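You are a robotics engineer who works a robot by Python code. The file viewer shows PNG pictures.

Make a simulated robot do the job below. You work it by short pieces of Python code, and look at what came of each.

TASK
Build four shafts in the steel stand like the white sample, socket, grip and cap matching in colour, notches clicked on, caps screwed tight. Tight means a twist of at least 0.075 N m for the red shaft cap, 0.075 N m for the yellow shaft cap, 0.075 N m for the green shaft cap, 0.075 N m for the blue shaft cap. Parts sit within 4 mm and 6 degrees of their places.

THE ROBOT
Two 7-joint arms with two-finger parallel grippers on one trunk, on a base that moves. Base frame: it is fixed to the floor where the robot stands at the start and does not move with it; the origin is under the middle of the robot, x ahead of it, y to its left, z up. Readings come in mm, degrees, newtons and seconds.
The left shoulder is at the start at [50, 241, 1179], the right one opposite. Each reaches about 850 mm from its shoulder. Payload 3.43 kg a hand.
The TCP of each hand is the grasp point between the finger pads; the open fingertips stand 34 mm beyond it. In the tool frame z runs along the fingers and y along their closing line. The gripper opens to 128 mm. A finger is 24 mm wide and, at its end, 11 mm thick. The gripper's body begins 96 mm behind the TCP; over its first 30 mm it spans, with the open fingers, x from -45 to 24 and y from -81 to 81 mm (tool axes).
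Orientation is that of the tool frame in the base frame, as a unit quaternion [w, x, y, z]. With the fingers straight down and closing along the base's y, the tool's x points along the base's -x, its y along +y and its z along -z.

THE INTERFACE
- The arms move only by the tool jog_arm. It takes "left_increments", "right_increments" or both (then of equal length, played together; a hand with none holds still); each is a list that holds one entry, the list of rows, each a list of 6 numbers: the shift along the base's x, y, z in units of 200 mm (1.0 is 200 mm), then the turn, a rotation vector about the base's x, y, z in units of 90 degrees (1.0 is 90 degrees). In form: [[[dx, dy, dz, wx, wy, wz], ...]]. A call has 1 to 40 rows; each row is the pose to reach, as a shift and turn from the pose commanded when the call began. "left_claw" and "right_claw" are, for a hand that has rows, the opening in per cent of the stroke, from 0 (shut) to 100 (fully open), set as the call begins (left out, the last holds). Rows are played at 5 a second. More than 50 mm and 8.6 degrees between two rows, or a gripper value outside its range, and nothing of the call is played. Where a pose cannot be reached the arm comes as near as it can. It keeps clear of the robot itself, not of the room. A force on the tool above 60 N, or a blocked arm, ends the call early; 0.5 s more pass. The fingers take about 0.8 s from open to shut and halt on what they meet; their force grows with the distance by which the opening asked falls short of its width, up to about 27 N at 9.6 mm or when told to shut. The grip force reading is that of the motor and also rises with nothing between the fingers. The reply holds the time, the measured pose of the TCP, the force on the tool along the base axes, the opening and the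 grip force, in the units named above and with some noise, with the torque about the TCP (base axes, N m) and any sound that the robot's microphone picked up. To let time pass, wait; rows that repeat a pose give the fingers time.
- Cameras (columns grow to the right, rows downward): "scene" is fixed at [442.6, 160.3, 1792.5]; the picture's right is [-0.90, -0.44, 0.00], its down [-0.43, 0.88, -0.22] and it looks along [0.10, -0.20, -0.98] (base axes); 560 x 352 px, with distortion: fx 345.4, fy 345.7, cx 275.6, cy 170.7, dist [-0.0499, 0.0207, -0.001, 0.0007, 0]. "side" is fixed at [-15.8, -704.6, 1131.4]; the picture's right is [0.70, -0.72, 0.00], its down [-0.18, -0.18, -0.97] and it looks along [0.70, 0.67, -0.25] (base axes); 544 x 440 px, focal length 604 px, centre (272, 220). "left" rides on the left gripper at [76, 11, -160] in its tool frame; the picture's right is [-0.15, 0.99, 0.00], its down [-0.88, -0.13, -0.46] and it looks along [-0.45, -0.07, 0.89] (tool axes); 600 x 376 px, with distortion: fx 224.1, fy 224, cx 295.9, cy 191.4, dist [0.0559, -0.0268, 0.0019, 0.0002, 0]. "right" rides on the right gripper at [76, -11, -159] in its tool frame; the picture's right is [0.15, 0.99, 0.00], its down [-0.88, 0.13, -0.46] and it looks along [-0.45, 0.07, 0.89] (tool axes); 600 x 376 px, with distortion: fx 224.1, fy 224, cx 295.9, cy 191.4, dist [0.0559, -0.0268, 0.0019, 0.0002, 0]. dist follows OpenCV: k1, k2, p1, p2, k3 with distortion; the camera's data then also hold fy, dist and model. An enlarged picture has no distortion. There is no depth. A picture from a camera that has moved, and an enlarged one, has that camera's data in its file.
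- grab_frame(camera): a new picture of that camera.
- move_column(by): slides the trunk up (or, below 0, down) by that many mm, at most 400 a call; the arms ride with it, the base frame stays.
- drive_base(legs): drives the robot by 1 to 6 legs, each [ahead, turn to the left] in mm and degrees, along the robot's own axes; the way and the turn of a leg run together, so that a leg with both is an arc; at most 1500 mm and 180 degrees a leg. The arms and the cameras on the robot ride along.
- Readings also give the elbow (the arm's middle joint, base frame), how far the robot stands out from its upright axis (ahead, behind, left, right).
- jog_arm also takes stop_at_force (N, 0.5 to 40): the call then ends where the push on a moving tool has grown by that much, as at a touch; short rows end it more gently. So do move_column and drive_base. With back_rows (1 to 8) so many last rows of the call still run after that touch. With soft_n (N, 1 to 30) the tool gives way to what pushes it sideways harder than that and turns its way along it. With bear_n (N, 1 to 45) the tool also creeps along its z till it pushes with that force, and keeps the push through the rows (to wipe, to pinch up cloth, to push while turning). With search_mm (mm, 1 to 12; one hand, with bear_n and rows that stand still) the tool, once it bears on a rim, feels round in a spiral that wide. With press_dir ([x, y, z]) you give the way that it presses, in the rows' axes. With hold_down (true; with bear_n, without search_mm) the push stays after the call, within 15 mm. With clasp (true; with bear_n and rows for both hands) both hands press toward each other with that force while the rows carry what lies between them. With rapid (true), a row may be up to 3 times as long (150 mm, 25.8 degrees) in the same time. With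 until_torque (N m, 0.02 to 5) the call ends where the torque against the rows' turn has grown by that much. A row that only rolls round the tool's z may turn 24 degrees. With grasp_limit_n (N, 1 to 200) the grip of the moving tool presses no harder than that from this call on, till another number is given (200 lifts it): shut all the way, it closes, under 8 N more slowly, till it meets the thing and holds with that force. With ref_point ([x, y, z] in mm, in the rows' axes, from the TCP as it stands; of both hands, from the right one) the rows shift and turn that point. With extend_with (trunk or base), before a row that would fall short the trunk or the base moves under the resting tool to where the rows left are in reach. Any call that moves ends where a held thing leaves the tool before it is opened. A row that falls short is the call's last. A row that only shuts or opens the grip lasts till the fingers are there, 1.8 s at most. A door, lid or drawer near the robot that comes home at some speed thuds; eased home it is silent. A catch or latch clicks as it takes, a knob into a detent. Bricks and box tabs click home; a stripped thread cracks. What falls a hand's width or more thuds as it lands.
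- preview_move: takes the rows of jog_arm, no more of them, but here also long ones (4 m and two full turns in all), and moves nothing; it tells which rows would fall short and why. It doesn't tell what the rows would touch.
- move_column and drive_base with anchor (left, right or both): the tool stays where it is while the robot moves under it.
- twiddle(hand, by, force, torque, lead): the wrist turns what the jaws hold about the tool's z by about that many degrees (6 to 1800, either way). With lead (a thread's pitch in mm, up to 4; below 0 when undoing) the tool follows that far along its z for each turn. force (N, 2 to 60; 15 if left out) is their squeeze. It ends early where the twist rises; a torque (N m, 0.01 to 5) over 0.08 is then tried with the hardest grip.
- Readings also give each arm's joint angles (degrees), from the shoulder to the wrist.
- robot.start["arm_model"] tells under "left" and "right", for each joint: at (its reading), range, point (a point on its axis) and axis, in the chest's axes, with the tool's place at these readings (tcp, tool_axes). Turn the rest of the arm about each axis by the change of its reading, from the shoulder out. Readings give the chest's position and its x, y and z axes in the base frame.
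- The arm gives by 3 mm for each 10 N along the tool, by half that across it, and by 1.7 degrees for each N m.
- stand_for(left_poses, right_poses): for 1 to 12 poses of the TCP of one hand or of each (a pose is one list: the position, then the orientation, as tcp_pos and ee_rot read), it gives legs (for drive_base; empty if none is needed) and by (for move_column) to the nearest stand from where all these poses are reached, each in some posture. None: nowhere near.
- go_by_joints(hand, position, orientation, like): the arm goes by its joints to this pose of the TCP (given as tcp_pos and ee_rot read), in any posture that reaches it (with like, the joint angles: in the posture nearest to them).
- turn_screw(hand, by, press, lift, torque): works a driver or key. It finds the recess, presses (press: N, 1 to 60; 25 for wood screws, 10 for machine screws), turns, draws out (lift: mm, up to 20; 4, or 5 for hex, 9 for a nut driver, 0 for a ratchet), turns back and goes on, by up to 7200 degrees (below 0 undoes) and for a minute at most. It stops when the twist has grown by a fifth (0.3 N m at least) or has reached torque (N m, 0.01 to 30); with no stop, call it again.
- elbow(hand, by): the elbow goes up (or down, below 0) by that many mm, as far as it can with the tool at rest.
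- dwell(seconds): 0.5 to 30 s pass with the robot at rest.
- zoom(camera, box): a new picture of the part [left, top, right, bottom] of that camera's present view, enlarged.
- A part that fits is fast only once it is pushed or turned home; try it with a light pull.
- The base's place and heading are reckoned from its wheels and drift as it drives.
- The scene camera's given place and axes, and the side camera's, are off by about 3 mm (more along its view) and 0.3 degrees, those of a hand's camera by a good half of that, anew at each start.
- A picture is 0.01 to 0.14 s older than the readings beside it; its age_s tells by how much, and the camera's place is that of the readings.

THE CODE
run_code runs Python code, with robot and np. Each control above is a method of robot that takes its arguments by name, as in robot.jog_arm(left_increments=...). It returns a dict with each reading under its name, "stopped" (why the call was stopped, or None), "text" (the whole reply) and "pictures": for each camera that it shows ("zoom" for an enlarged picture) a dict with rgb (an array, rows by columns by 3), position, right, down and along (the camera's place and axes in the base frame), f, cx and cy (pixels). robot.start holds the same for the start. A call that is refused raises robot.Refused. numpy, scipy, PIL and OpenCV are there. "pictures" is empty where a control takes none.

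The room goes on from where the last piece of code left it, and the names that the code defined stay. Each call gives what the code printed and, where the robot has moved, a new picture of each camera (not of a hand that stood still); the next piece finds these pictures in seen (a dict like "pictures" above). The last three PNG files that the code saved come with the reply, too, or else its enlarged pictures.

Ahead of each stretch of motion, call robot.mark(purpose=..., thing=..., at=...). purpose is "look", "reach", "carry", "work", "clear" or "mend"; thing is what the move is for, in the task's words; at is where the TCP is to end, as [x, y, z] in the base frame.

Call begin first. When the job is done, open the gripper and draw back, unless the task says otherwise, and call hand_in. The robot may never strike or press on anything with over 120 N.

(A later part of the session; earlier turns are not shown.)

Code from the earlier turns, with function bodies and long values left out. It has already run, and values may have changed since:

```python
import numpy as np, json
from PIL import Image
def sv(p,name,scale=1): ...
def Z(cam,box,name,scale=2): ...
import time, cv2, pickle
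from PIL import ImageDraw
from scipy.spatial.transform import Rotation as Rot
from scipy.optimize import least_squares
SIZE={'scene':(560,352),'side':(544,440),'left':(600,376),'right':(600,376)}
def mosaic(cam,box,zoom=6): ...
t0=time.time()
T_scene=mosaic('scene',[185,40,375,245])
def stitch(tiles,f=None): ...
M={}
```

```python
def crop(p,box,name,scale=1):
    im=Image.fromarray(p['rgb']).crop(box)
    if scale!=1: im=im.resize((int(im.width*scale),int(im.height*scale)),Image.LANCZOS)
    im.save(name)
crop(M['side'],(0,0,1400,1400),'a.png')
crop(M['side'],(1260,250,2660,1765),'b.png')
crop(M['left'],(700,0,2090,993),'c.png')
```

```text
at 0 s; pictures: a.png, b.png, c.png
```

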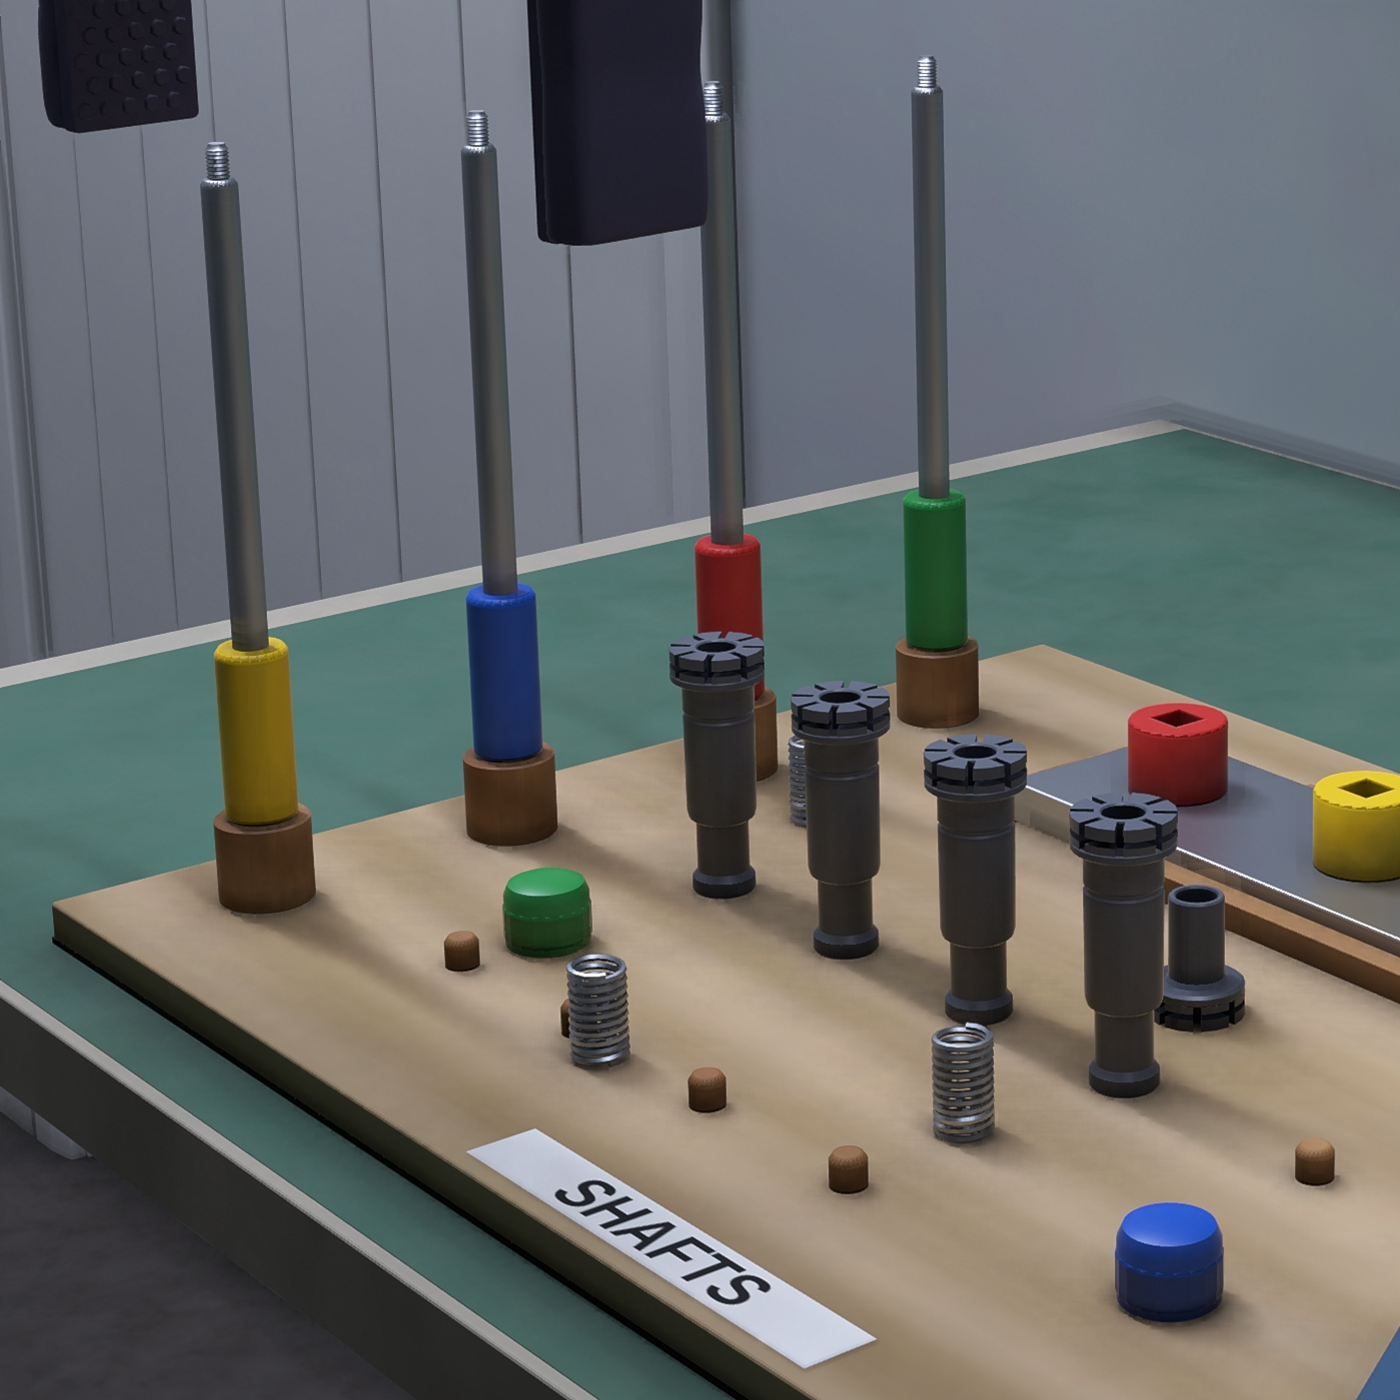

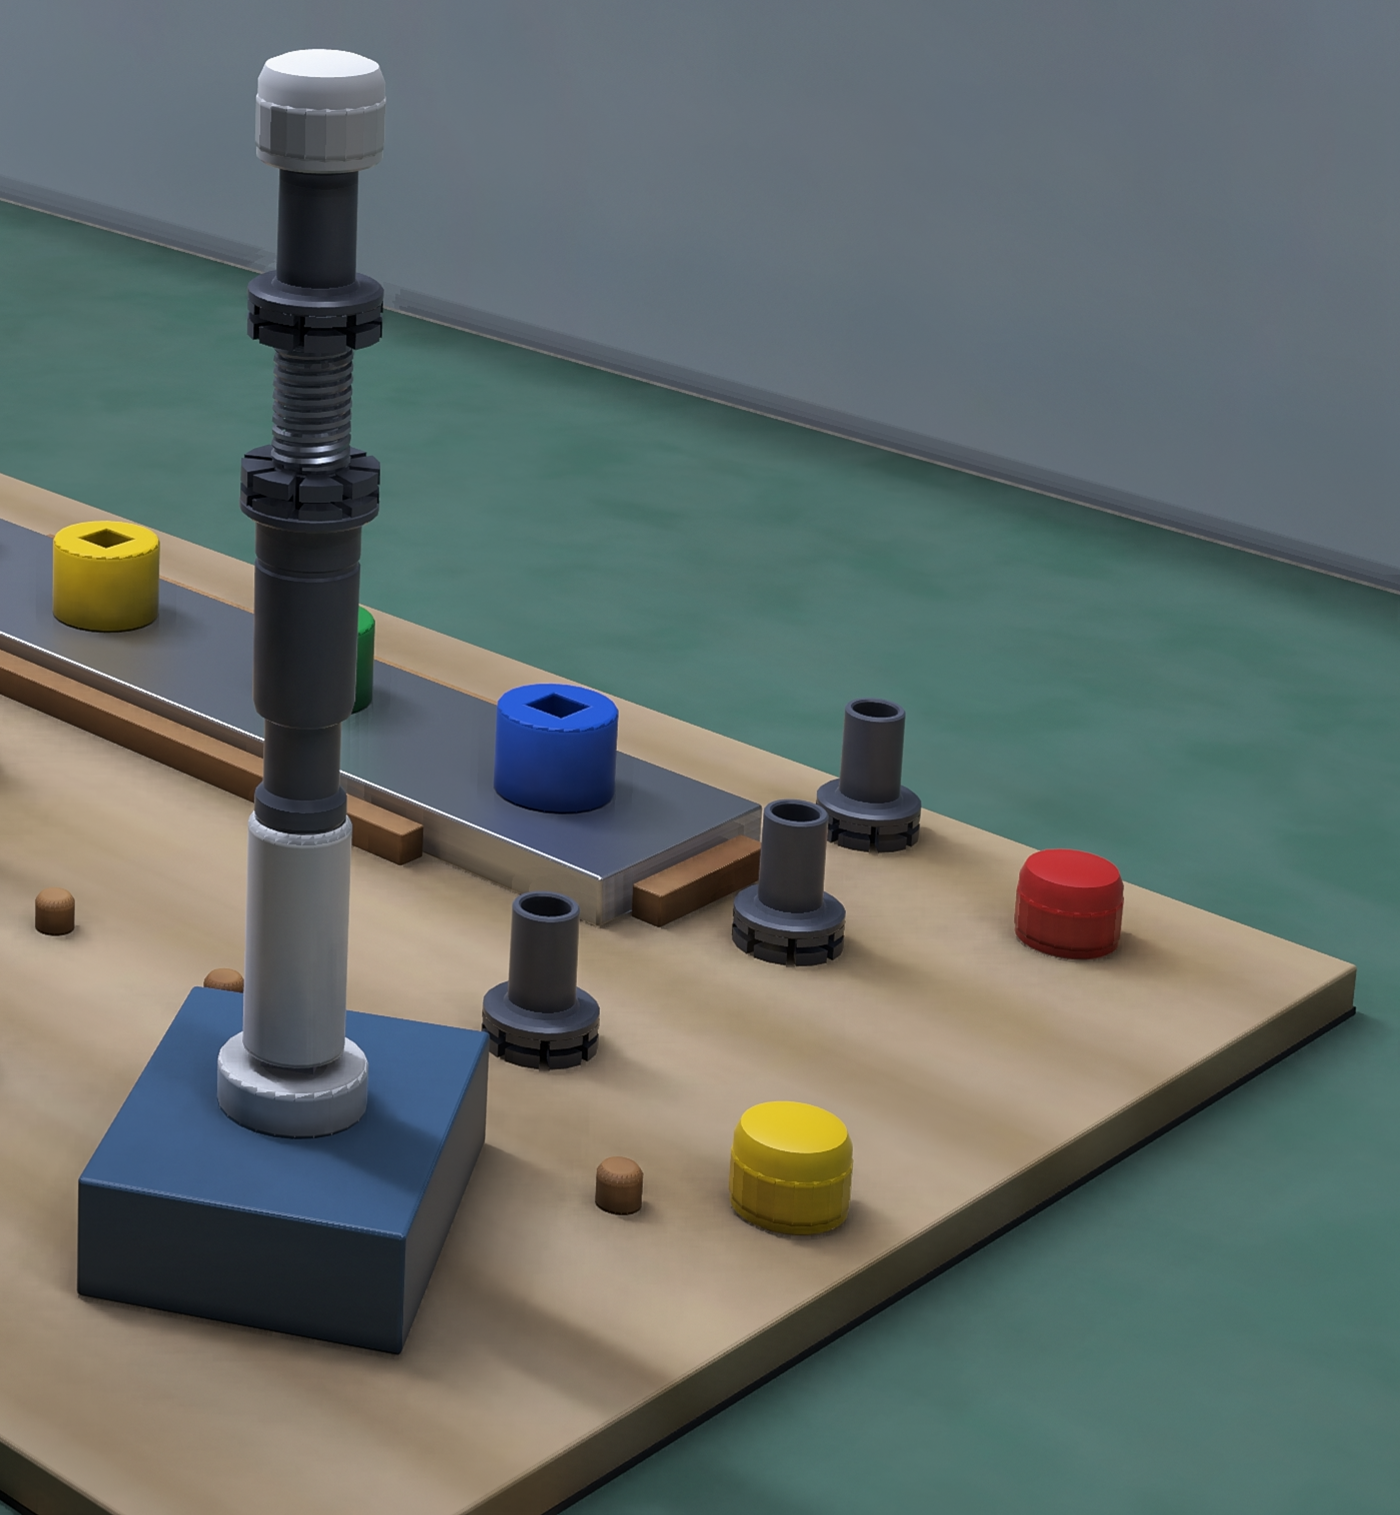

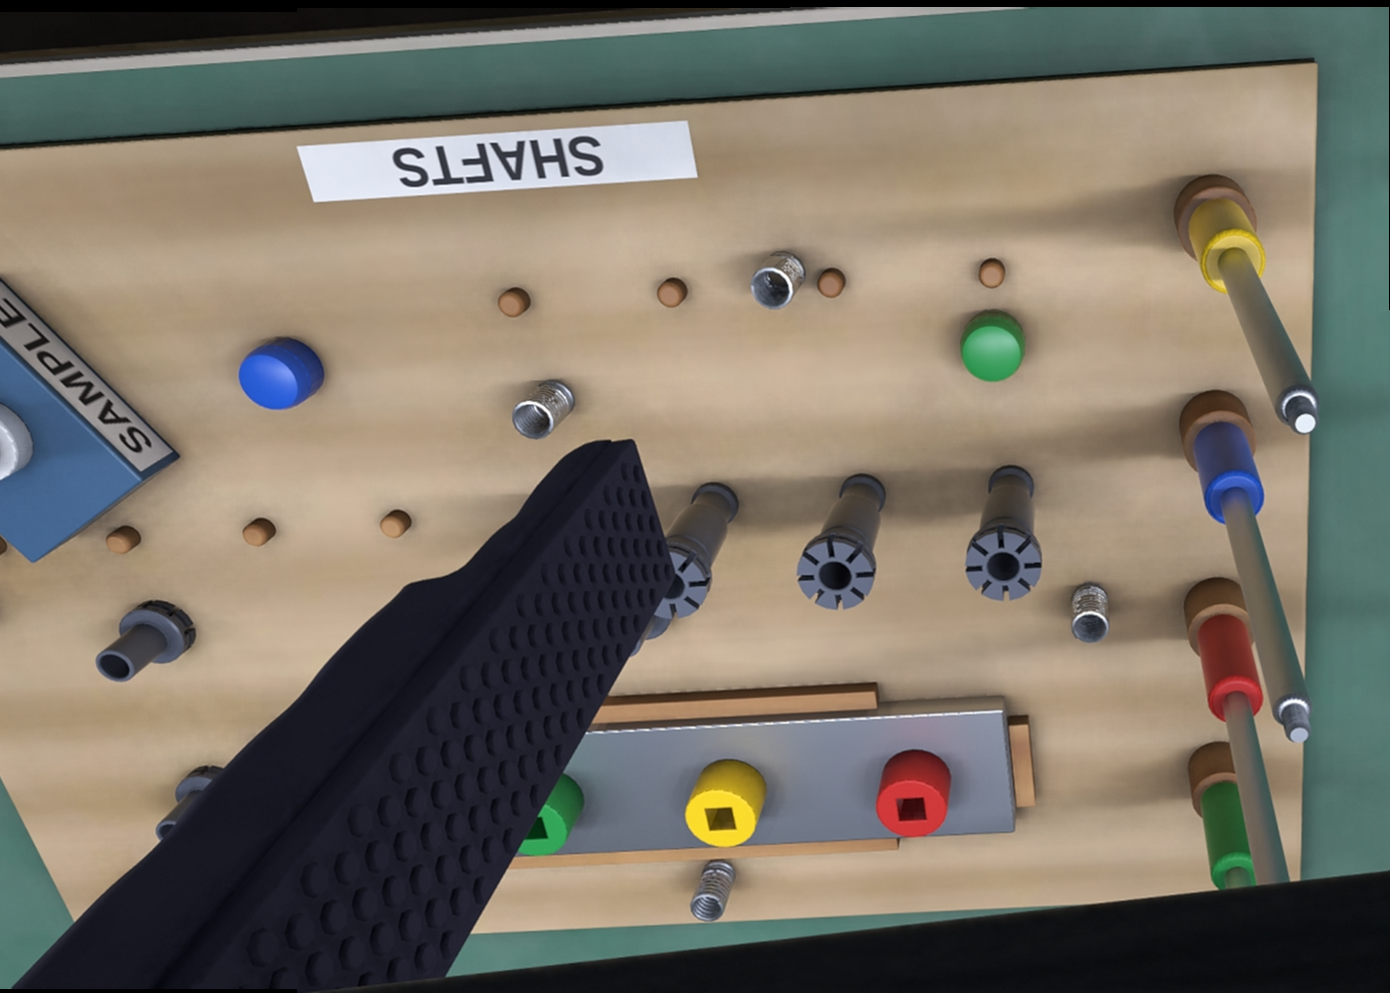

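```python
obs={
'scene':dict(B_fr=(566,38),B_nr=(1106,321),B_fl=(33,855),B_nl=(609,1198),so_b=(546,302),so_g=(472,416),so_y=(398,535),so_r=(320,657),
  R4=(646,558),R3=(590,651),R2=(532,745),R1=(474,842),t_g=(98,779),t_r=(252,870),t_b=(409,962),Na=(496,180),Nb=(618,203),Nc=(738,280),Nd=(554,574),
  Sfar=(330,466),Smid=(711,635),Sleft=(366,855),L_fr=(891,613),L_nr=(921,630),st_fr=(533,239),st_nr=(628,290),st_fl=(239,702),st_nl=(335,758)),
'side':dict(B_nl=(53,903),B_fl=(1043,645),B_fr=(2616,1217),so_r=(1178,718),so_y=(1366,789),so_b=(1818,956),R1=(716,647),R2=(840,697),R3=(975,751),R4=(1124,812),
  t_y=(217,144),t_b=(477,112),t_r=(711,83),t_g=(926,58),Nd=(1196,896),Nc=(1806,1155),Nb=(2055,1062),Na=(2135,959),Snear=(596,966),Smid=(962,1035),
  L_nl=(467,1152),L_fl=(536,1129),L_fr=(877,1339),L_nr=(806,1368),st_nr=(1860,1128),st_fr=(2022,1055)),
'left':dict(B_nl=(2017,63),L_nr=(997,146),L_fr=(1014,202),L_nl=(1388,121),L_fl=(1397,177),so_r=(1612,809),so_y=(1421,818),R1=(1704,566),R2=(1535,574),t_y=(2004,423),t_b=(1999,734),
  Nc=(815,665),Snear=(1473,288),Smid=(1233,417),Sleft=(1789,626),Sfar=(1408,906),st_nl=(1705,711),st_fl=(1715,831)),
'right':dict(B_nl=(1505,343),B_nr=(63,33),L_nr=(646,172),L_fr=(635,217),L_nl=(991,246),L_fl=(976,289),Snear=(1020,406),Smid=(758,450),Nc=(267,550))}
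def camR(p):
    R=np.array([p['right'],p['down'],p['along']],float).T
    u,s,vt=np.linalg.svd(R); return u@vt
def corrected(p,d):
    q=dict(p); R=camR(p)@Rot.from_rotvec(np.radians(d[3:6])).as_matrix()
    q['position']=np.array(p['position'])+camR(p)@d[:3]; q['right'],q['down'],q['along']=R.T; return q
def proj(p,X):
    X=np.asarray(X,float); c=(X-p['position'])@np.array([p['right'],p['down'],p['along']]).T
    return np.stack([p['cx']+p['f']*c[...,0]/c[...,2],p['cy']+p['f']*c[...,1]/c[...,2]],-1)
def ray(p,uv):
    d=p['along']+p['right']*(uv[0]-p['cx'])/p['f']+p['down']*(uv[1]-p['cy'])/p['f']; return d/np.linalg.norm(d)
def tri(lst):
    A=np.zeros((3,3));b=np.zeros(3)
    for p,uv in lst:
        d=ray(p,uv);P=np.eye(3)-np.outer(d,d);A+=P;b+=P@p['position']
    return np.linalg.solve(A,b)
def atz(p,uv,z):
    d=ray(p,uv); return p['position']+d*(z-p['position'][2])/d[2]
cams=list(obs); names=sorted({n for c in obs for n in obs[c] if sum(n in obs[k] for k in obs)>=2})
X0=np.array([tri([(M[c],obs[c][n]) for c in cams if n in obs[c]]) for n in names])
sig={'scene':[3,3,5,.3,.3,.3],'side':[3,3,5,.3,.3,.3],'left':[1.7]*3+[.17]*3,'right':[1.7]*3+[.17]*3}
def res(x):
    r=[];X=x[24:].reshape(-1,3)
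    for i,c in enumerate(cams):
        d=x[6*i:6*i+6];q=corrected(M[c],d);r+=list(d/np.array(sig[c]))
        for n,uv in obs[c].items():
            if n in names: r+=list((proj(q,X[names.index(n)])-uv)/0.8)
    zb=[X[names.index(n),2] for n in names if n[:2]=='B_']; r+=list((zb-np.mean(zb))/0.2)
    for pre in('t_','so_','R','N','st_','L_'):
        zb=[X[names.index(n),2] for n in names if n.startswith(pre)]; r+=list((zb-np.mean(zb))/0.2)
    return np.array(r)
s=least_squares(res,np.r_[np.zeros(24),X0.ravel()],loss='soft_l1')
print(np.sqrt(np.mean(s.fun**2)))
D={c:s.x[6*i:6*i+6] for i,c in enumerate(cams)}
for c in D: print(c,D[c].round(2))
P={n:s.x[24:].reshape(-1,3)[i] for i,n in enumerate(names)}
for i,n in enumerate(names): print(n,P[n].round(1),X0[i].round(1),[ (proj(corrected(M[c],D[c]),P[n])-obs[c][n]).round(1).tolist() for c in cams if n in obs[c]])
```

```text
0.538134101770199
scene [ 2.64 -0.08 -1.94  0.05  0.02  0.2 ]
side [ 1.47 -0.43 -1.92 -0.   -0.03 -0.02]
left [-0.04 -0.3   0.08  0.   -0.15 -0.2 ]
right [ 0.62  0.6   0.52 -0.3  -0.19  0.04]
B_fl [757.8 103.4 773.6] [759.4 106.  772.3] [[-0.2, -0.2], [-0.1, 0.2]]
B_fr [ 714.1 -433.4  773.5] [ 717.7 -430.5  771.1] [[0.1, -0.2], [-0.0, -0.1]]
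B_nl [420.1 130.6 773.5] [420.3 132.5 771.8] [[-0.2, 0.0], [-0.6, 0.0], [-0.0, -0.0], [-0.6, 0.5]]
B_nr [ 377.2 -406.3  773.5] [ 379.9 -412.2  757.4] [[-0.0, -0.3], [0.1, -0.1]]
L_fl [426.4 -74.9 774. ] [425.6 -73.6 773. ] [[-0.0, -0.3], [0.7, -0.1], [-1.4, -0.6]]
L_fr [ 415.9 -204.2  774. ] [ 416.3 -203.   772.2] [[-0.4, -0.1], [0.3, -0.2], [0.4, -0.6], [-0.2, -0.5]]
L_nl [408.6 -73.3 773.9] [407.9 -72.2 772.6] [[0.2, -0.3], [-0.2, -0.2], [0.2, -0.0]]
L_nr [ 398.2 -202.9  774. ] [ 398.4 -201.6  772.1] [[-0.3, -0.7], [-0.5, 0.1], [0.1, 0.4], [-0.3, -0.3]]
Na [ 702.2 -321.8  804.6] [ 705.4 -319.3  803. ] [[0.2, 2.0], [0.3, -0.2]]
Nb [ 638.4 -338.7  804.6] [ 641.5 -336.   802.8] [[0.0, 0.4], [0.1, 0.0]]
Nc [ 562.3 -326.2  804.6] [ 563.1 -325.   802.3] [[0.4, 0.2], [-0.1, 0.4], [0.0, 0.2], [0.0, 0.7]]
Nd [ 578.8 -137.3  804.5] [ 581.2 -134.9  803.2] [[0.7, 1.4], [0.4, -0.4]]
R1 [550.4  10.6 841.5] [551.7  12.3 840.5] [[-0.1, 0.5], [-0.0, -0.1], [-0.4, 0.1]]
R2 [545.9 -44.3 841.5] [547.3 -42.6 840.4] [[0.7, 0.4], [-0.1, 0.2], [-0.0, 1.2]]
R3 [541.6 -98.9 841.6] [543.5 -96.5 840.5] [[-0.3, -0.2], [-0.1, 0.3]]
R4 [ 537.2 -153.9  841.5] [ 539.4 -151.3  840.2] [[-0.1, -0.4], [-0.2, -0.0]]
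Sfar [ 711.4 -143.   795.2] [ 714.3 -142.3  791.5] [[-0.0, 0.0], [-0.0, -0.0]]
Sleft [601.4  32.3 795.7] [603.9  33.7 791.9] [[0.1, -0.5], [0.3, -0.1]]
Smid [ 493.6 -145.5  797.4] [ 494.3 -144.2  795. ] [[1.1, 0.2], [0.1, 0.3], [-0.3, 2.4], [1.2, -0.0]]
Snear [460.9 -53.2 797. ] [460.3 -52.2 795.7] [[0.2, 0.3], [-0.4, -0.2], [1.1, 0.5]]
so_b [ 648.  -270.5  806.7] [ 650.7 -267.5  804.8] [[-0.0, -0.7], [-0.2, -0.1]]
so_r [666.3 -46.3 806.8] [667.6 -44.5 805.8] [[-0.1, 0.2], [-0.0, 0.3], [-0.1, 0.2]]
so_y [ 659.9 -121.1  806.7] [ 661.3 -119.3  805.6] [[-0.2, 0.4], [0.2, -0.2], [-0.2, -0.3]]
st_fl [697.8 -11.6 785.6] [699.8  -9.9 784. ] [[-0.5, -0.4], [0.0, -0.7]]
st_fr [ 674.7 -309.7  785.5] [ 677.6 -306.7  783.5] [[0.0, -0.5], [-0.2, -0.1]]
st_nl [640.   -6.4 785.6] [642.4  -5.1 782.4] [[-0.5, 0.4], [-0.4, -0.1]]
st_nr [ 615.7 -304.8  785.5] [ 618.5 -302.   783.7] [[-0.0, -0.2], [-0.1, 0.0]]
t_b [536.7  86.9 976.3] [538.1  88.5 975.3] [[0.2, -0.3], [-0.0, 0.2], [0.2, 0.0]]
t_g [685.9  75.  976.1] [687.6  77.5 975. ] [[0.1, -0.0], [-0.0, -0.6]]
t_r [611.2  81.3 976.3] [612.8  83.5 975.4] [[0.0, 0.1], [0.1, 0.1]]
t_y [462.   92.7 976.3] [462.6  93.8 975.7] [[0.3, 0.1], [0.1, -0.2]]
at 0 s; pictures: none, as the robot has not moved
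```

```python
C={c:corrected(M[c],D[c]) for c in M}
ZB=773.5
def rect(p,xy,z0,z1,r=20,s=8,grid=True):
    c=np.array([xy[0],xy[1],0.]); v=c-p['position']; v[2]=0; v/=np.linalg.norm(v); u=np.array([v[1],-v[0],0])
    a=np.arange(-r*s,r*s+1)/s; z=z1-np.arange(0,int((z1-z0)*s)+1)/s
    X=c+a[None,:,None]*u+z[:,None,None]*np.array([0,0,1.])
    uv=proj(p,X).astype(np.float32)
    im=Image.fromarray(cv2.remap(p['rgb'],uv[...,0],uv[...,1],cv2.INTER_CUBIC))
    if grid:
        d=ImageDraw.Draw(im)
        for zz in range(int(np.ceil(z0)),int(z1)+1):
            y=(z1-zz)*s; L=14 if zz%5==0 else 5
            d.line([(0,y),(L,y)],fill=(255,255,0)); d.line([(im.width-L,y),(im.width,y)],fill=(255,255,0))
            if zz%5==0: d.text((16,y-5),str(zz),fill=(255,255,0))
        for aa in range(-r,r+1):
            x=(aa+r)*s; L=12 if aa%5==0 else 5
            d.line([(x,0),(x,L)],fill=(255,255,0)); d.line([(x,im.height-L),(x,im.height)],fill=(255,255,0))
    return im
def hcat(ims,name):
    W=sum(i.width+4 for i in ims);H=max(i.height for i in ims);o=Image.new('RGB',(W,H));x=0
    for i in ims:o.paste(i,(x,0));x+=i.width+4
    o.save(name)
P['sample_top']=tri([(C['scene'],(973,150)),(C['side'],(1582,314))])
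P['sample_sock']=tri([(C['scene'],(901,340)),(C['side'],(1554,1313))])
for n,a,b in [('cap_r',(577,119),(2331,1117)),('cap_y',(826,198),(2054,1376)),('cap_b',(823,512),(1170,1224)),('cap_g',(573,913),(547,882))]:
    P[n]=tri([(C['scene'],a),(C['side'],b)]); print(n,P[n].round(1))
print(P['sample_top'],P['sample_sock'])
sx=P['sample_top'][:2]
hcat([rect(C['side'],sx,770,890),rect(C['side'],sx,880,1000),rect(C['side'],P['t_y'][:2],765,885),rect(C['side'],P['t_y'][:2],870,990)],'a.png')
hcat([rect(C['side'],P['R3'][:2],765,850),rect(C['side'],P['Nc'][:2],765,850),rect(C['side'],P['Smid'][:2],765,850),rect(C['side'],P['cap_b'][:2],765,850),rect(C['side'],P['so_b'][:2],765,850)],'b.png')
```

```text
cap_r [ 682.9 -381.6  790.6]
cap_y [ 541.5 -397.5  790.4]
cap_b [ 470.1 -233.6  790. ]
cap_g [495.8  13.4 790.3]
[ 472.72733258 -331.37650203  996.40518853] [ 471.69742875 -331.97820689  805.78065747]
at 0 s; pictures: a.png, b.png
```

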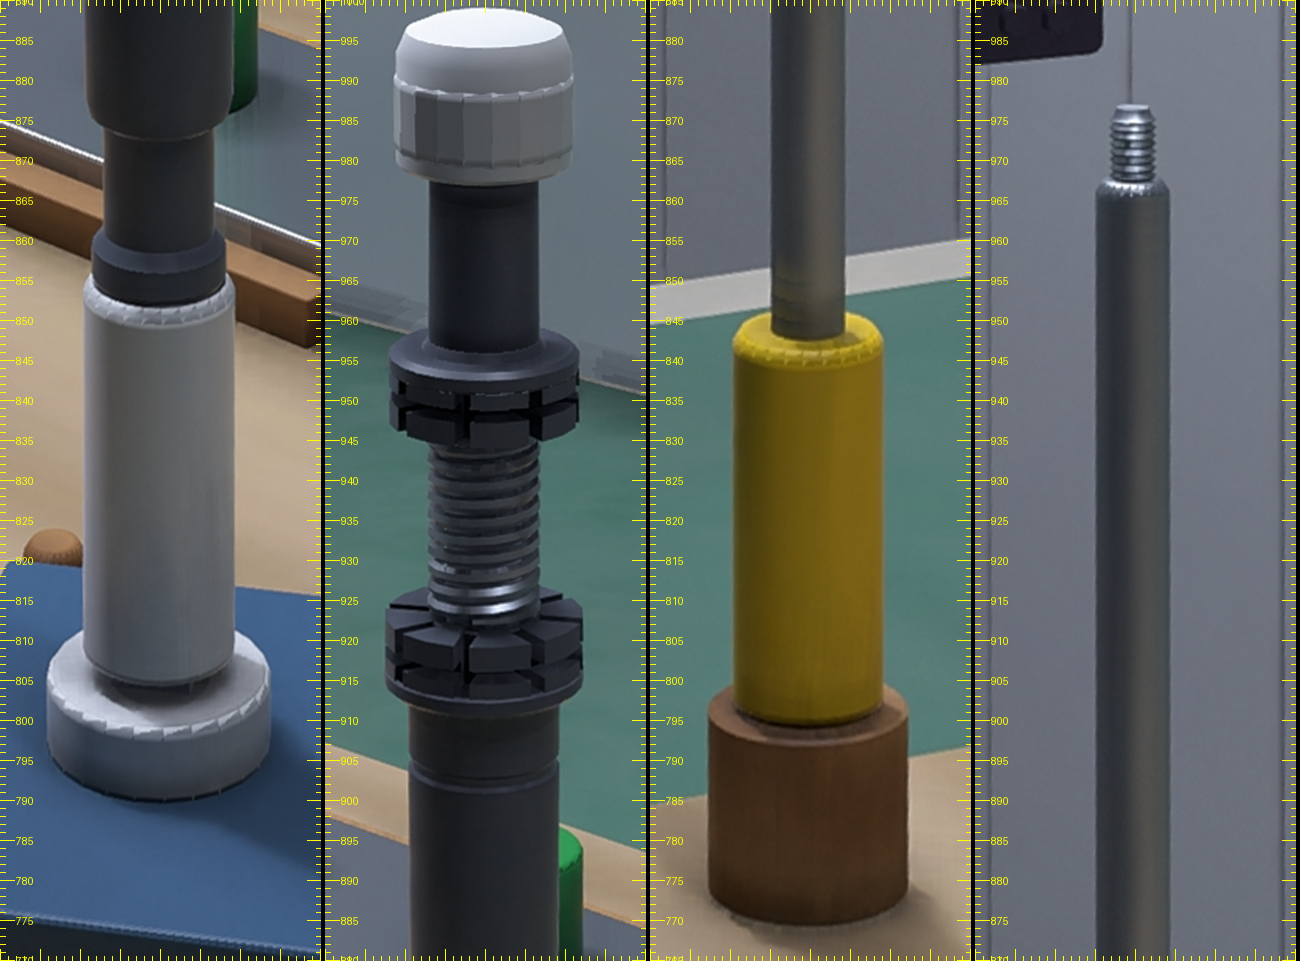

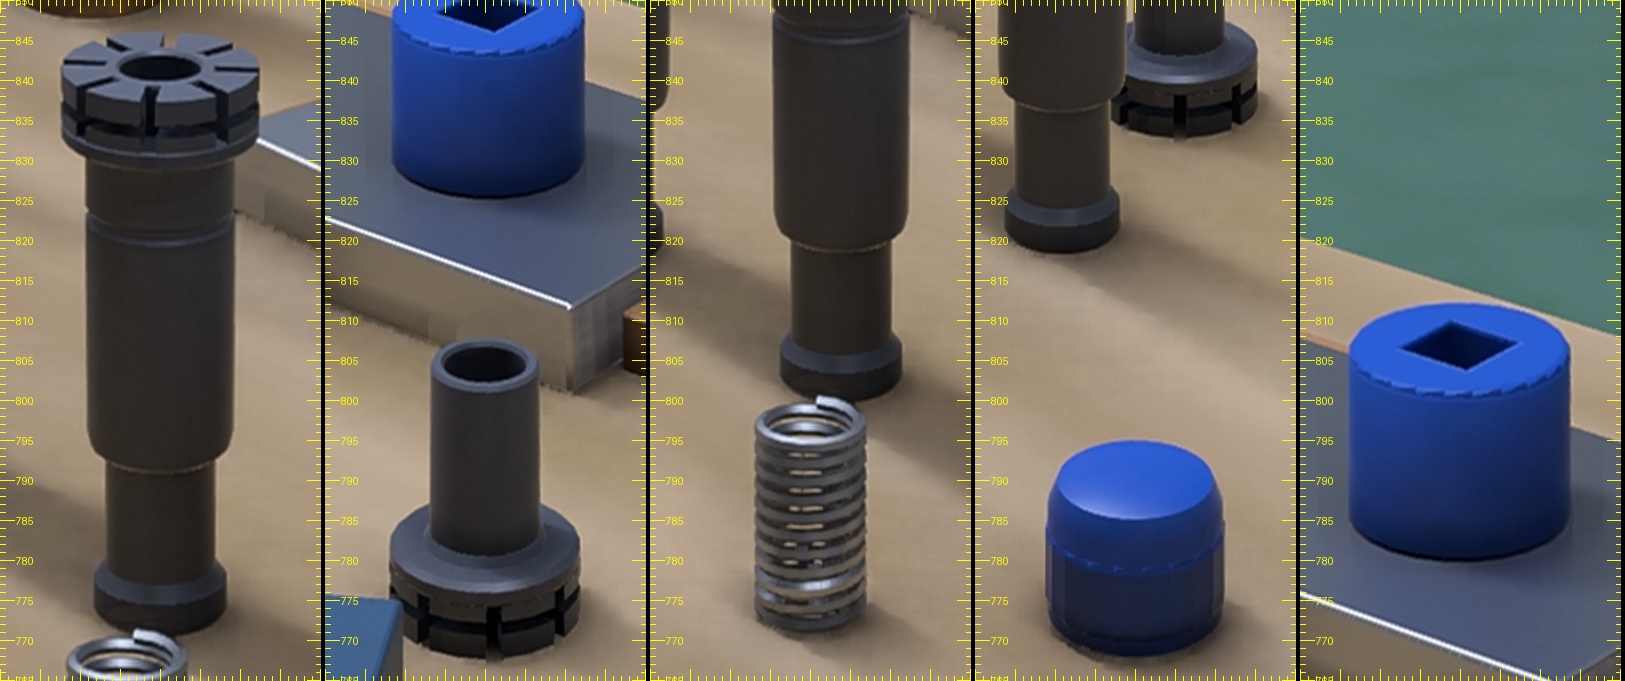

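```python
z1=Z('scene',[250,120,560,350],'a.png')
z2=Z('right',[100,0,560,240],'b.png')
z3=Z('side',[0,0,300,240],'c.png')
def down(p,yaw=0):
    R=Rot.from_euler('z',yaw,degrees=True)*Rot.from_quat([0,1,0,0])
    q=R.as_quat(); return [float(v) for v in p]+[float(q[3]),float(q[0]),float(q[1]),float(q[2])]
L=[down([686,75,930]),down([462,93,930]),down([666,-46,1010]),down([660,-121,1010]),down([601,32,812])]
Rr=[down([711,-143,812]),down([702,-322,815]),down([683,-382,810]),down([654,-196,1010]),down([648,-270,1010]),down([470,-234,810])]
print(robot.stand_for(left_poses=L,right_poses=Rr)['text'])
```

```text
legs: None
by: None
at 0 s; pictures: scene, side, a.png, b.png, c.png
```

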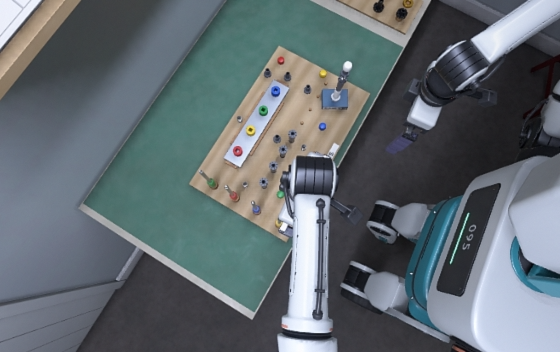

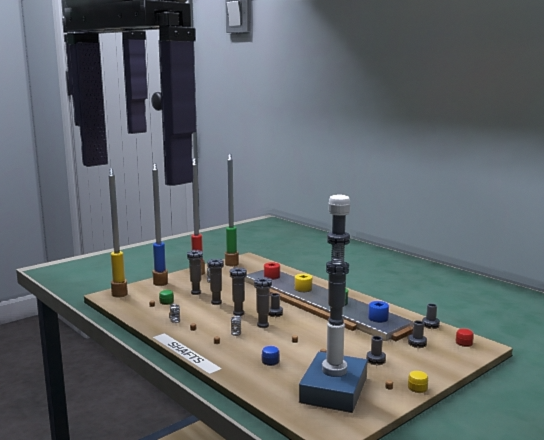

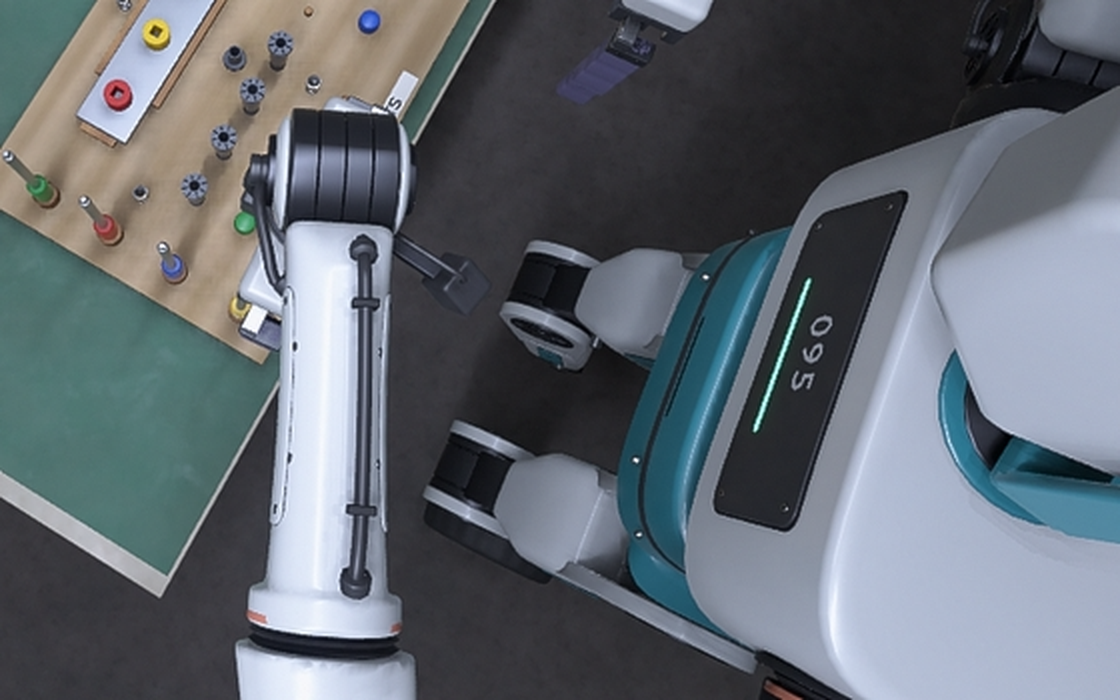

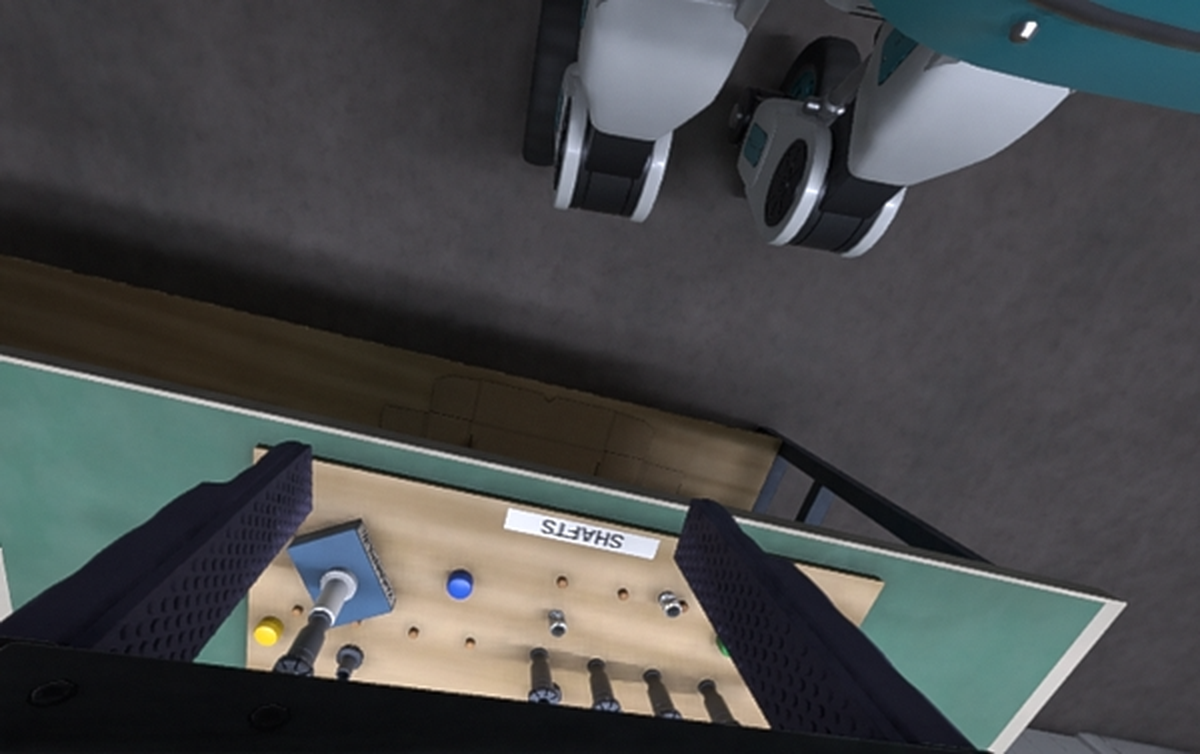

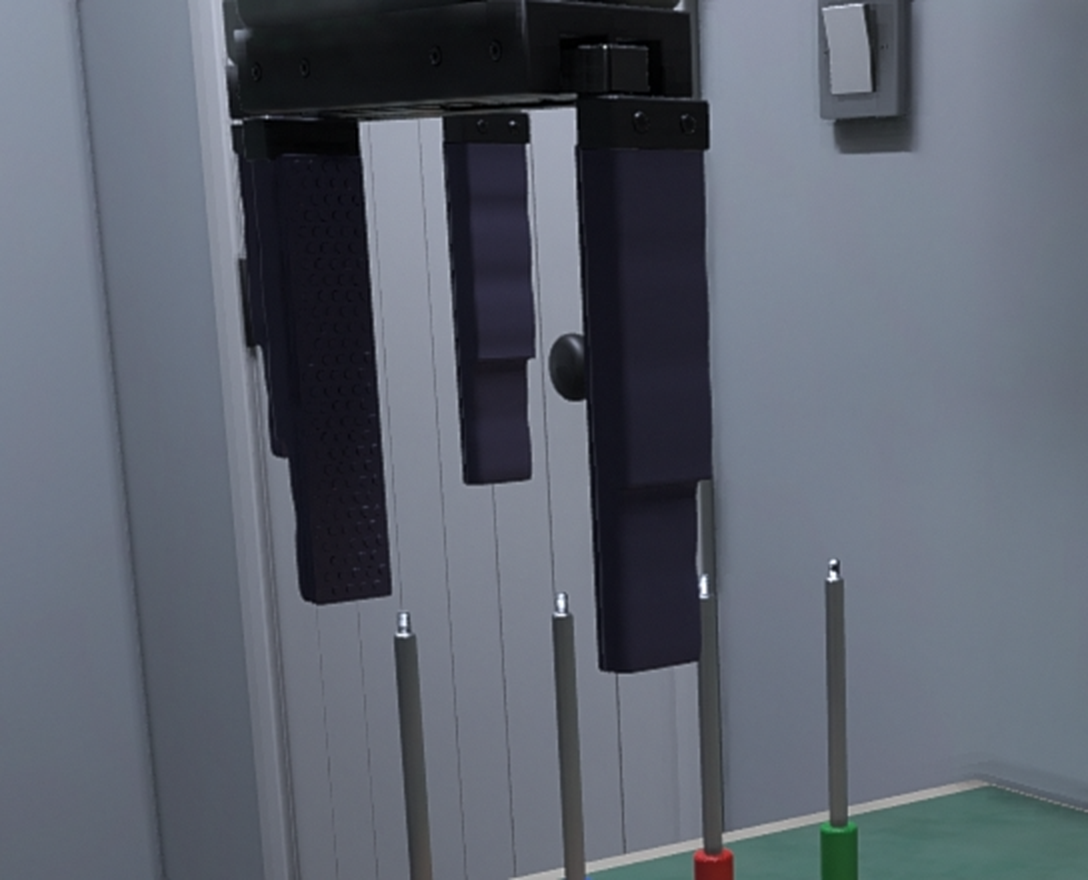

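```python
c1=corrected(z1,D['scene']); c2=corrected(z2,D['right'])
print('knee R',tri([(c1,(515/2,282/2)),(c2,(600/2,205/2))]).round(),'knee L',tri([(c1,(440/2,460/2)),(c2,(815/2,245/2))]).round())
print('table corner',tri([(c1,(163/2,596/2)),(c2,(1125/2,603/2))]).round(), atz(c2,(0,358/2),760).round(),atz(c2,(600/2,490/2),760).round())
for z in(100,200,300): print('shelf',z,atz(c2,(0,255/2),z).round(),atz(c2,(770/2,432/2),z).round())
AM=robot.start['arm_model']
def fk(side,q,all=False):
    m=AM[side]; R=np.eye(3); t=np.zeros(3); pts=[];axs=[]
    for i in range(7):
        a=np.array(m['axis'][i]);a=a/np.linalg.norm(a);p=np.array(m['point'][i])
        pts.append(R@p+t);axs.append(R@a)
        Ri=Rot.from_rotvec(a*np.radians(q[i]-m['at'][i])).as_matrix()
        t=t+R@(p-Ri@p); R=R@Ri
    T=R@np.array(m['tcp'])+t; A=R@np.array(m['tool_axes']).T
    return (T,A,np.array(pts),np.array(axs)) if all else (T,A)
for side in('left','right'):
    q=np.array(AM[side]['at'])
    for q4 in(2,15,30,45,60,90):
        q[3]=q4; T,A,pts,axs=fk(side,q,True); print(side,q4,np.linalg.norm(pts[5]-pts[1]).round(1),np.linalg.norm(pts[5]-T).round(1))
for L,Rr in [([down([686,75,930])],None),(None,[down([711,-143,812])]),(None,[down([702,-322,815]),down([654,-196,1010]),down([648,-270,1010])]),([down([666,-46,1010])],None),([down([660,-121,1010])],None)]:
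    kw={}
    if L: kw['left_poses']=L
    if Rr: kw['right_poses']=Rr
    print(kw,robot.stand_for(**kw)['text'])
```

```text
knee R [ 148. -128.  397.] knee L [153. 131. 423.]
table corner [413. 364. 763.] [ 340. -597.  760.] [ 377. -129.  760.]
shelf 100 [  336. -1076.   100.] [436. 315. 100.]
shelf 200 [  326. -1001.   200.] [417. 266. 200.]
shelf 300 [ 315. -926.  300.] [398. 217. 300.]
left 2 610.6 236.0
left 15 610.0 236.0
left 30 599.6 236.0
left 45 578.9 236.0
left 60 548.3 236.0
left 90 459.7 236.0
right 2 610.5 236.0
right 15 609.9 236.0
right 30 599.5 236.0
right 45 578.8 236.0
right 60 548.2 236.0
right 90 459.6 236.0
{'left_poses': [[686.0, 75.0, 930.0, 0.0, 0.0, 1.0, 0.0]]} legs: [[75.0, 0.0], [0.0, -30.0]]
by: 0.0
{'right_poses': [[711.0, -143.0, 812.0, 0.0, 0.0, 1.0, 0.0]]} legs: [[75.0, 0.0], [0.0, 30.0]]
by: 0.0
{'right_poses': [[702.0, -322.0, 815.0, 0.0, 0.0, 1.0, 0.0], [654.0, -196.0, 1010.0, 0.0, 0.0, 1.0, 0.0], [648.0, -270.0, 1010.0, 0.0, 0.0, 1.0, 0.0]]} legs: [[0.0, -45.0], [106.1, 0.0], [0.0, 75.0]]
by: 0.0
{'left_poses': [[666.0, -46.0, 1010.0, 0.0, 0.0, 1.0, 0.0]]} legs: [[75.0, 0.0], [0.0, -30.0]]
by: 0.0
{'left_poses': [[660.0, -121.0, 1010.0, 0.0, 0.0, 1.0, 0.0]]} legs: [[0.0, -45.0], [106.1, 0.0], [0.0, 15.0]]
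by: 0.0
at 0 s; pictures: scene, side
```

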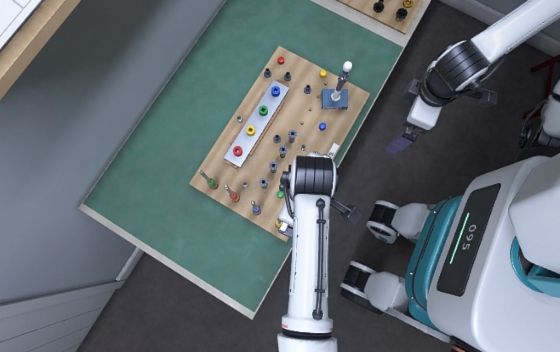

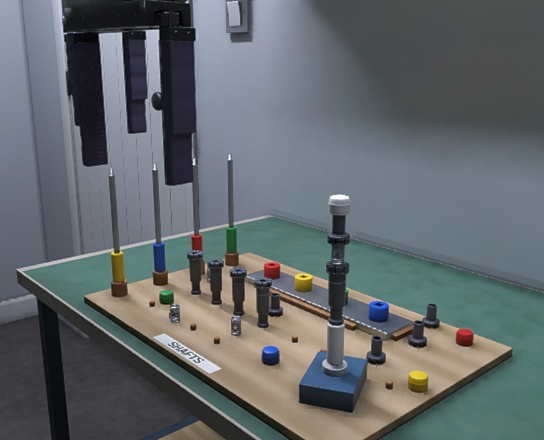

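```python
P['so_g']=atz(C['scene'],(472,416),806.7); print(P['so_g'])
def Rdown(yaw=0,pitch=0):
    return (Rot.from_euler('z',yaw,degrees=True)*Rot.from_euler('y',-pitch,degrees=True)*Rot.from_quat([0,1,0,0])).as_matrix()
def ik(side,T,A,q0,chest,iters=200,center=0.02):
    rng=np.array(AM[side]['range']); q=np.array(q0,float); mid=rng.mean(1); half=(rng[:,1]-rng[:,0])/2
    T=np.array(T)-chest
    for it in range(iters):
        t,a,pts,axs=fk(side,q,True)
        e=np.r_[(T-t)/300,Rot.from_matrix(A@a.T).as_rotvec()]
        J=np.vstack([np.cross(axs,t-pts).T/300,axs.T])
        Ji=J.T@np.linalg.inv(J@J.T+1e-4*np.eye(6))
        u=(q-mid)/half; g=-u**5*center*10
        if it>iters-20: g*=0
        dq=Ji@e+(np.eye(7)-Ji@J)@g
        n=np.abs(dq).max()
        if n>0.2: dq*=0.2/n
        q=np.clip(q+np.degrees(dq),rng[:,0],rng[:,1])
    t,a,pts,axs=fk(side,q,True)
    return q,np.linalg.norm(T-t),np.degrees(np.linalg.norm(Rot.from_matrix(A@a.T).as_rotvec())),np.min(np.minimum(q-rng[:,0],rng[:,1]-q)),pts[3]+chest
targets={'t_g':905,'t_r':905,'t_y':905,'t_gH':960,'R1':860,'R4':860,'Sleft':815,'Sfar':815,'Snear':815,'Na':818,'cap_r':810,'cap_y':810,'cap_b':810,'cap_g':810,'so_r':915,'so_rH':1085,'so_bH':1085,'so_b':915}
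chest=np.array([160,0,1178.])
for n,z in targets.items():
    p=P[n.rstrip('H')]
    q,e,ea,mg,el=ik('right',[p[0],p[1],z],Rdown(0),AM['right']['at'],chest,iters=100)
    print(n,q.round(),round(e,1),round(ea,1),'margin',round(mg),'elbow',el.round())
```

```text
[ 654.54116273 -195.95257382  806.7       ]
t_g [ -66.  147.   66.   80.  -71.   67. -108.] 282.0 34.2 margin 0 elbow [ 460. -395. 1280.]
t_r [-66. 147.  68.  93. -75.  66. -95.] 247.2 32.4 margin 0 elbow [ 460. -394. 1281.]
t_y [-66. 147.  73. 116. -83.  66. -67.] 219.6 34.6 margin 0 elbow [ 459. -394. 1283.]
t_gH [ -66.  147.   71.   78.  -69.   73. -109.] 265.4 32.9 margin 0 elbow [ 460. -394. 1282.]
R1 [-66. 147.  62. 107. -83.  60. -88.] 178.1 25.2 margin 0 elbow [ 460. -395. 1279.]
R4 [ -66.  147.   47.  118.  -86.   54. -102.] 14.9 2.3 margin 0 elbow [ 460. -398. 1274.]
Sleft [-66. 147.  58.  98. -83.  55. -94.] 244.0 31.0 margin 0 elbow [ 460. -396. 1278.]
Sfar [ -66.  147.   46.   78.  -65.   53. -133.] 168.6 19.7 margin 0 elbow [ 460. -398. 1274.]
Snear [ -66.  147.   53.  126. -100.   54.  -71.] 138.2 21.2 margin 0 elbow [ 460. -397. 1276.]
Na [ -66.  147.   28.   74.  -51.   48. -160.] 61.5 6.8 margin 0 elbow [ 459. -402. 1270.]
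cap_r [ -66.  146.   21.   75.  -47.   45. -169.] 42.6 4.1 margin 0 elbow [ 455. -410. 1267.]
cap_y [ -54.  123.   14.  108.  -82.   43. -145.] 0.0 0.0 margin 12 elbow [ 362. -498. 1265.]
cap_b [ -64.  140.   27.  131. -105.   43.  -94.] 0.0 0.0 margin 2 elbow [ 437. -433. 1269.]
cap_g [-66. 147.  58. 117. -95.  55. -73.] 203.7 29.1 margin 0 elbow [ 460. -396. 1278.]
so_r [ -66.  147.   62.   87.  -71.   68. -116.] 152.1 19.8 margin 0 elbow [ 460. -395. 1279.]
so_rH [ -66.  147.   81.   78.  -68.   92. -119.] 124.7 17.3 margin 0 elbow [ 459. -393. 1285.]
so_bH [ -46.  139.   51.   89.  -58.   85. -144.] 0.0 0.0 margin 8 elbow [ 395. -432. 1339.]
so_b [ -60.  141.   40.   96.  -67.   61. -140.] 0.0 0.0 margin 6 elbow [ 432. -427. 1290.]
at 0 s; pictures: none, as the robot has not moved
```

```python
rs=np.random.RandomState(0)
rng=np.array(AM['right']['range'])
sols=[]
p=P['so_y']
for k in range(30):
    q0=rng[:,0]+rs.rand(7)*(rng[:,1]-rng[:,0])
    q,e,ea,mg,el=ik('right',[p[0],p[1],1000],Rdown(0),q0,chest,iters=80)
    if e<1: print(q.round(),'margin',round(mg),el.round())
```

```text
[ 103.   28.  -99.   87.  -78.   88. -121.] margin 27 [ 487. -367. 1241.]
[ 104.   27. -100.   87.  -77.   88. -122.] margin 27 [ 486. -366. 1244.]
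[ 103.   28.  -98.   87.  -78.   89. -121.] margin 26 [ 487. -367. 1239.]
[ 103.   28.  -99.   87.  -78.   88. -121.] margin 27 [ 487. -367. 1241.]
[100.  28. -94.  87.  99. -91.  59.] margin 24 [ 489. -368. 1227.]
[ 99.  28. -93.  87.  98. -92.  59.] margin 23 [ 490. -368. 1223.]
[ 103.   28.  -99.   87.  -78.   88. -121.] margin 27 [ 487. -367. 1241.]
[ 104.   27.  -99.   87.  -78.   88. -121.] margin 27 [ 487. -367. 1243.]
[101.  28. -95.  87. 100. -90.  59.] margin 25 [ 489. -368. 1231.]
at 0 s; pictures: none, as the robot has not moved
```

```python
for q0 in([103,28,-99,87,-78,88,-121],[100,28,-94,87,99,-91,59]):
  for chest in(np.array([165,0,1178.]),):
    print(chest,q0)
    for n,z in targets.items():
        p=P[n.rstrip('H')]
        q,e,ea,mg,el=ik('right',[p[0],p[1],z],Rdown(0),q0,chest,iters=70)
        print(' ',n,q.round(),round(e,1),round(ea,1),'margin',round(mg),'elbow',el.round())
```

```text
[ 165.    0. 1178.] [103, 28, -99, 87, -78, 88, -121]
  t_g [  89.   -9.  -97.   51.  -87.   84. -120.] 0.0 0.0 margin 14 elbow [ 518. -173. 1170.]
  t_r [  92.   -3.  -99.   74.  -86.   81. -103.] 0.0 0.0 margin 20 elbow [ 523. -203. 1184.]
  t_y [  95.   -5. -101.  102.  -87.   78.  -74.] 0.0 0.0 margin 18 elbow [ 521. -195. 1203.]
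  t_gH [  96.   -9.  -97.   51.  -81.   88. -120.] 0.0 0.0 margin 14 elbow [ 517. -173. 1205.]
  R1 [  88.   11. -103.   99.  -94.   77.  -92.] 0.0 0.0 margin 34 elbow [ 523. -281. 1163.]
  R4 [  85.   43. -100.  119. -100.   80. -102.] 0.0 0.0 margin 25 elbow [ 455. -437. 1153.]
  Sleft [  81.    5. -102.   81.  -97.   76. -102.] 0.0 0.0 margin 28 elbow [ 521. -248. 1124.]
  Sfar [  80.   23.  -98.   70.  -95.   76. -132.] 0.0 0.0 margin 39 elbow [ 503. -346. 1125.]
  Snear [  80.   23. -107.  121. -109.   78.  -78.] 0.0 0.0 margin 23 elbow [ 503. -342. 1122.]
  Na [  78.   46.  -95.   75.  -95.   76. -150.] 0.0 0.0 margin 22 elbow [ 441. -449. 1130.]
  cap_r [  76.   53.  -93.   76.  -95.   74. -157.] 0.0 0.0 margin 15 elbow [ 410. -478. 1129.]
  cap_y [  66.   77.  -88.  109. -102.   72. -146.] 0.0 0.0 margin 26 elbow [ 295. -539. 1144.]
  cap_b [  68.   62.  -96.  131. -115.   78. -108.] 0.0 0.0 margin 13 elbow [ 364. -506. 1115.]
  cap_g [  81.   10. -106.  105. -104.   76.  -82.] 0.0 0.0 margin 33 elbow [ 519. -276. 1123.]
  so_r [  93.   16. -100.   80.  -85.   82. -116.] 0.0 0.0 margin 33 elbow [ 519. -305. 1191.]
  so_rH [ 114.   13.  -99.   74.  -67.   93. -121.] 0.0 0.0 margin 22 elbow [ 497. -294. 1297.]
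  so_bH [ 115.   48. -100.   91.  -73.   99. -137.] 0.0 0.0 margin 16 elbow [ 418. -457. 1270.]
  so_b [  91.   51.  -97.   97.  -90.   84. -134.] 0.0 0.0 margin 31 elbow [ 425. -470. 1180.]
[ 165.    0. 1178.] [100, 28, -94, 87, 99, -91, 59]
  t_g [ 86.  -9. -91.  51.  87. -87.  60.] 0.0 0.0 margin 14 elbow [ 517. -173. 1155.]
  t_r [ 88.  -3. -95.  74.  89. -85.  77.] 0.0 0.0 margin 20 elbow [ 523. -205. 1166.]
  t_y [ 92.  -4. -98. 101.  90. -82. 106.] 0.0 0.0 margin 19 elbow [ 523. -199. 1184.]
  t_gH [ 93.  -9. -91.  51.  93. -91.  60.] 0.0 0.0 margin 14 elbow [ 518. -174. 1192.]
  R1 [ 84.  12. -98.  99.  82. -82.  88.] 0.0 0.0 margin 33 elbow [ 520. -285. 1142.]
  R4 [ 81.  43. -96. 119.  78. -83.  77.] 0.0 0.0 margin 25 elbow [ 451. -439. 1138.]
  Sleft [ 76.   6. -95.  81.  77. -81.  77.] 0.0 0.0 margin 29 elbow [ 515. -252. 1100.]
  Sfar [ 75.  24. -89.  70.  79. -81.  47.] 0.0 0.0 margin 34 elbow [ 497. -347. 1104.]
  Snear [  74.   24. -101.  121.   68.  -83.  100.] 0.0 0.0 margin 23 elbow [ 494. -349. 1095.]
  Na [ 73.  46. -86.  75.  81. -79.  29.] 0.0 0.0 margin 36 elbow [ 436. -449. 1112.]
  cap_r [ 70.  53. -84.  76.  81. -78.  23.] 0.0 0.0 margin 37 elbow [ 406. -477. 1112.]
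  cap_y [ 61.  77. -82. 109.  77. -73.  34.] 0.0 0.0 margin 35 elbow [ 293. -539. 1138.]
  cap_b [ 63.  62. -90. 131.  64. -80.  71.] 0.0 0.0 margin 13 elbow [ 358. -507. 1104.]
  cap_g [  75.   11. -100.  105.   72.  -82.   97.] 0.0 0.0 margin 33 elbow [ 511. -283. 1095.]
  so_r [ 90.  16. -95.  80.  91. -85.  64.] 0.0 0.0 margin 30 elbow [ 519. -307. 1175.]
  so_rH [111.  14. -95.  74. 109. -96.  60.] 0.0 0.0 margin 19 elbow [ 502. -295. 1285.]
  so_bH [115.  48. -99.  91. 107. -99.  43.] 0.0 0.0 margin 16 elbow [ 419. -458. 1268.]
  so_b [ 88.  51. -92.  97.  88. -86.  46.] 0.0 0.0 margin 29 elbow [ 424. -470. 1170.]
at 0 s; pictures: none, as the robot has not moved
```

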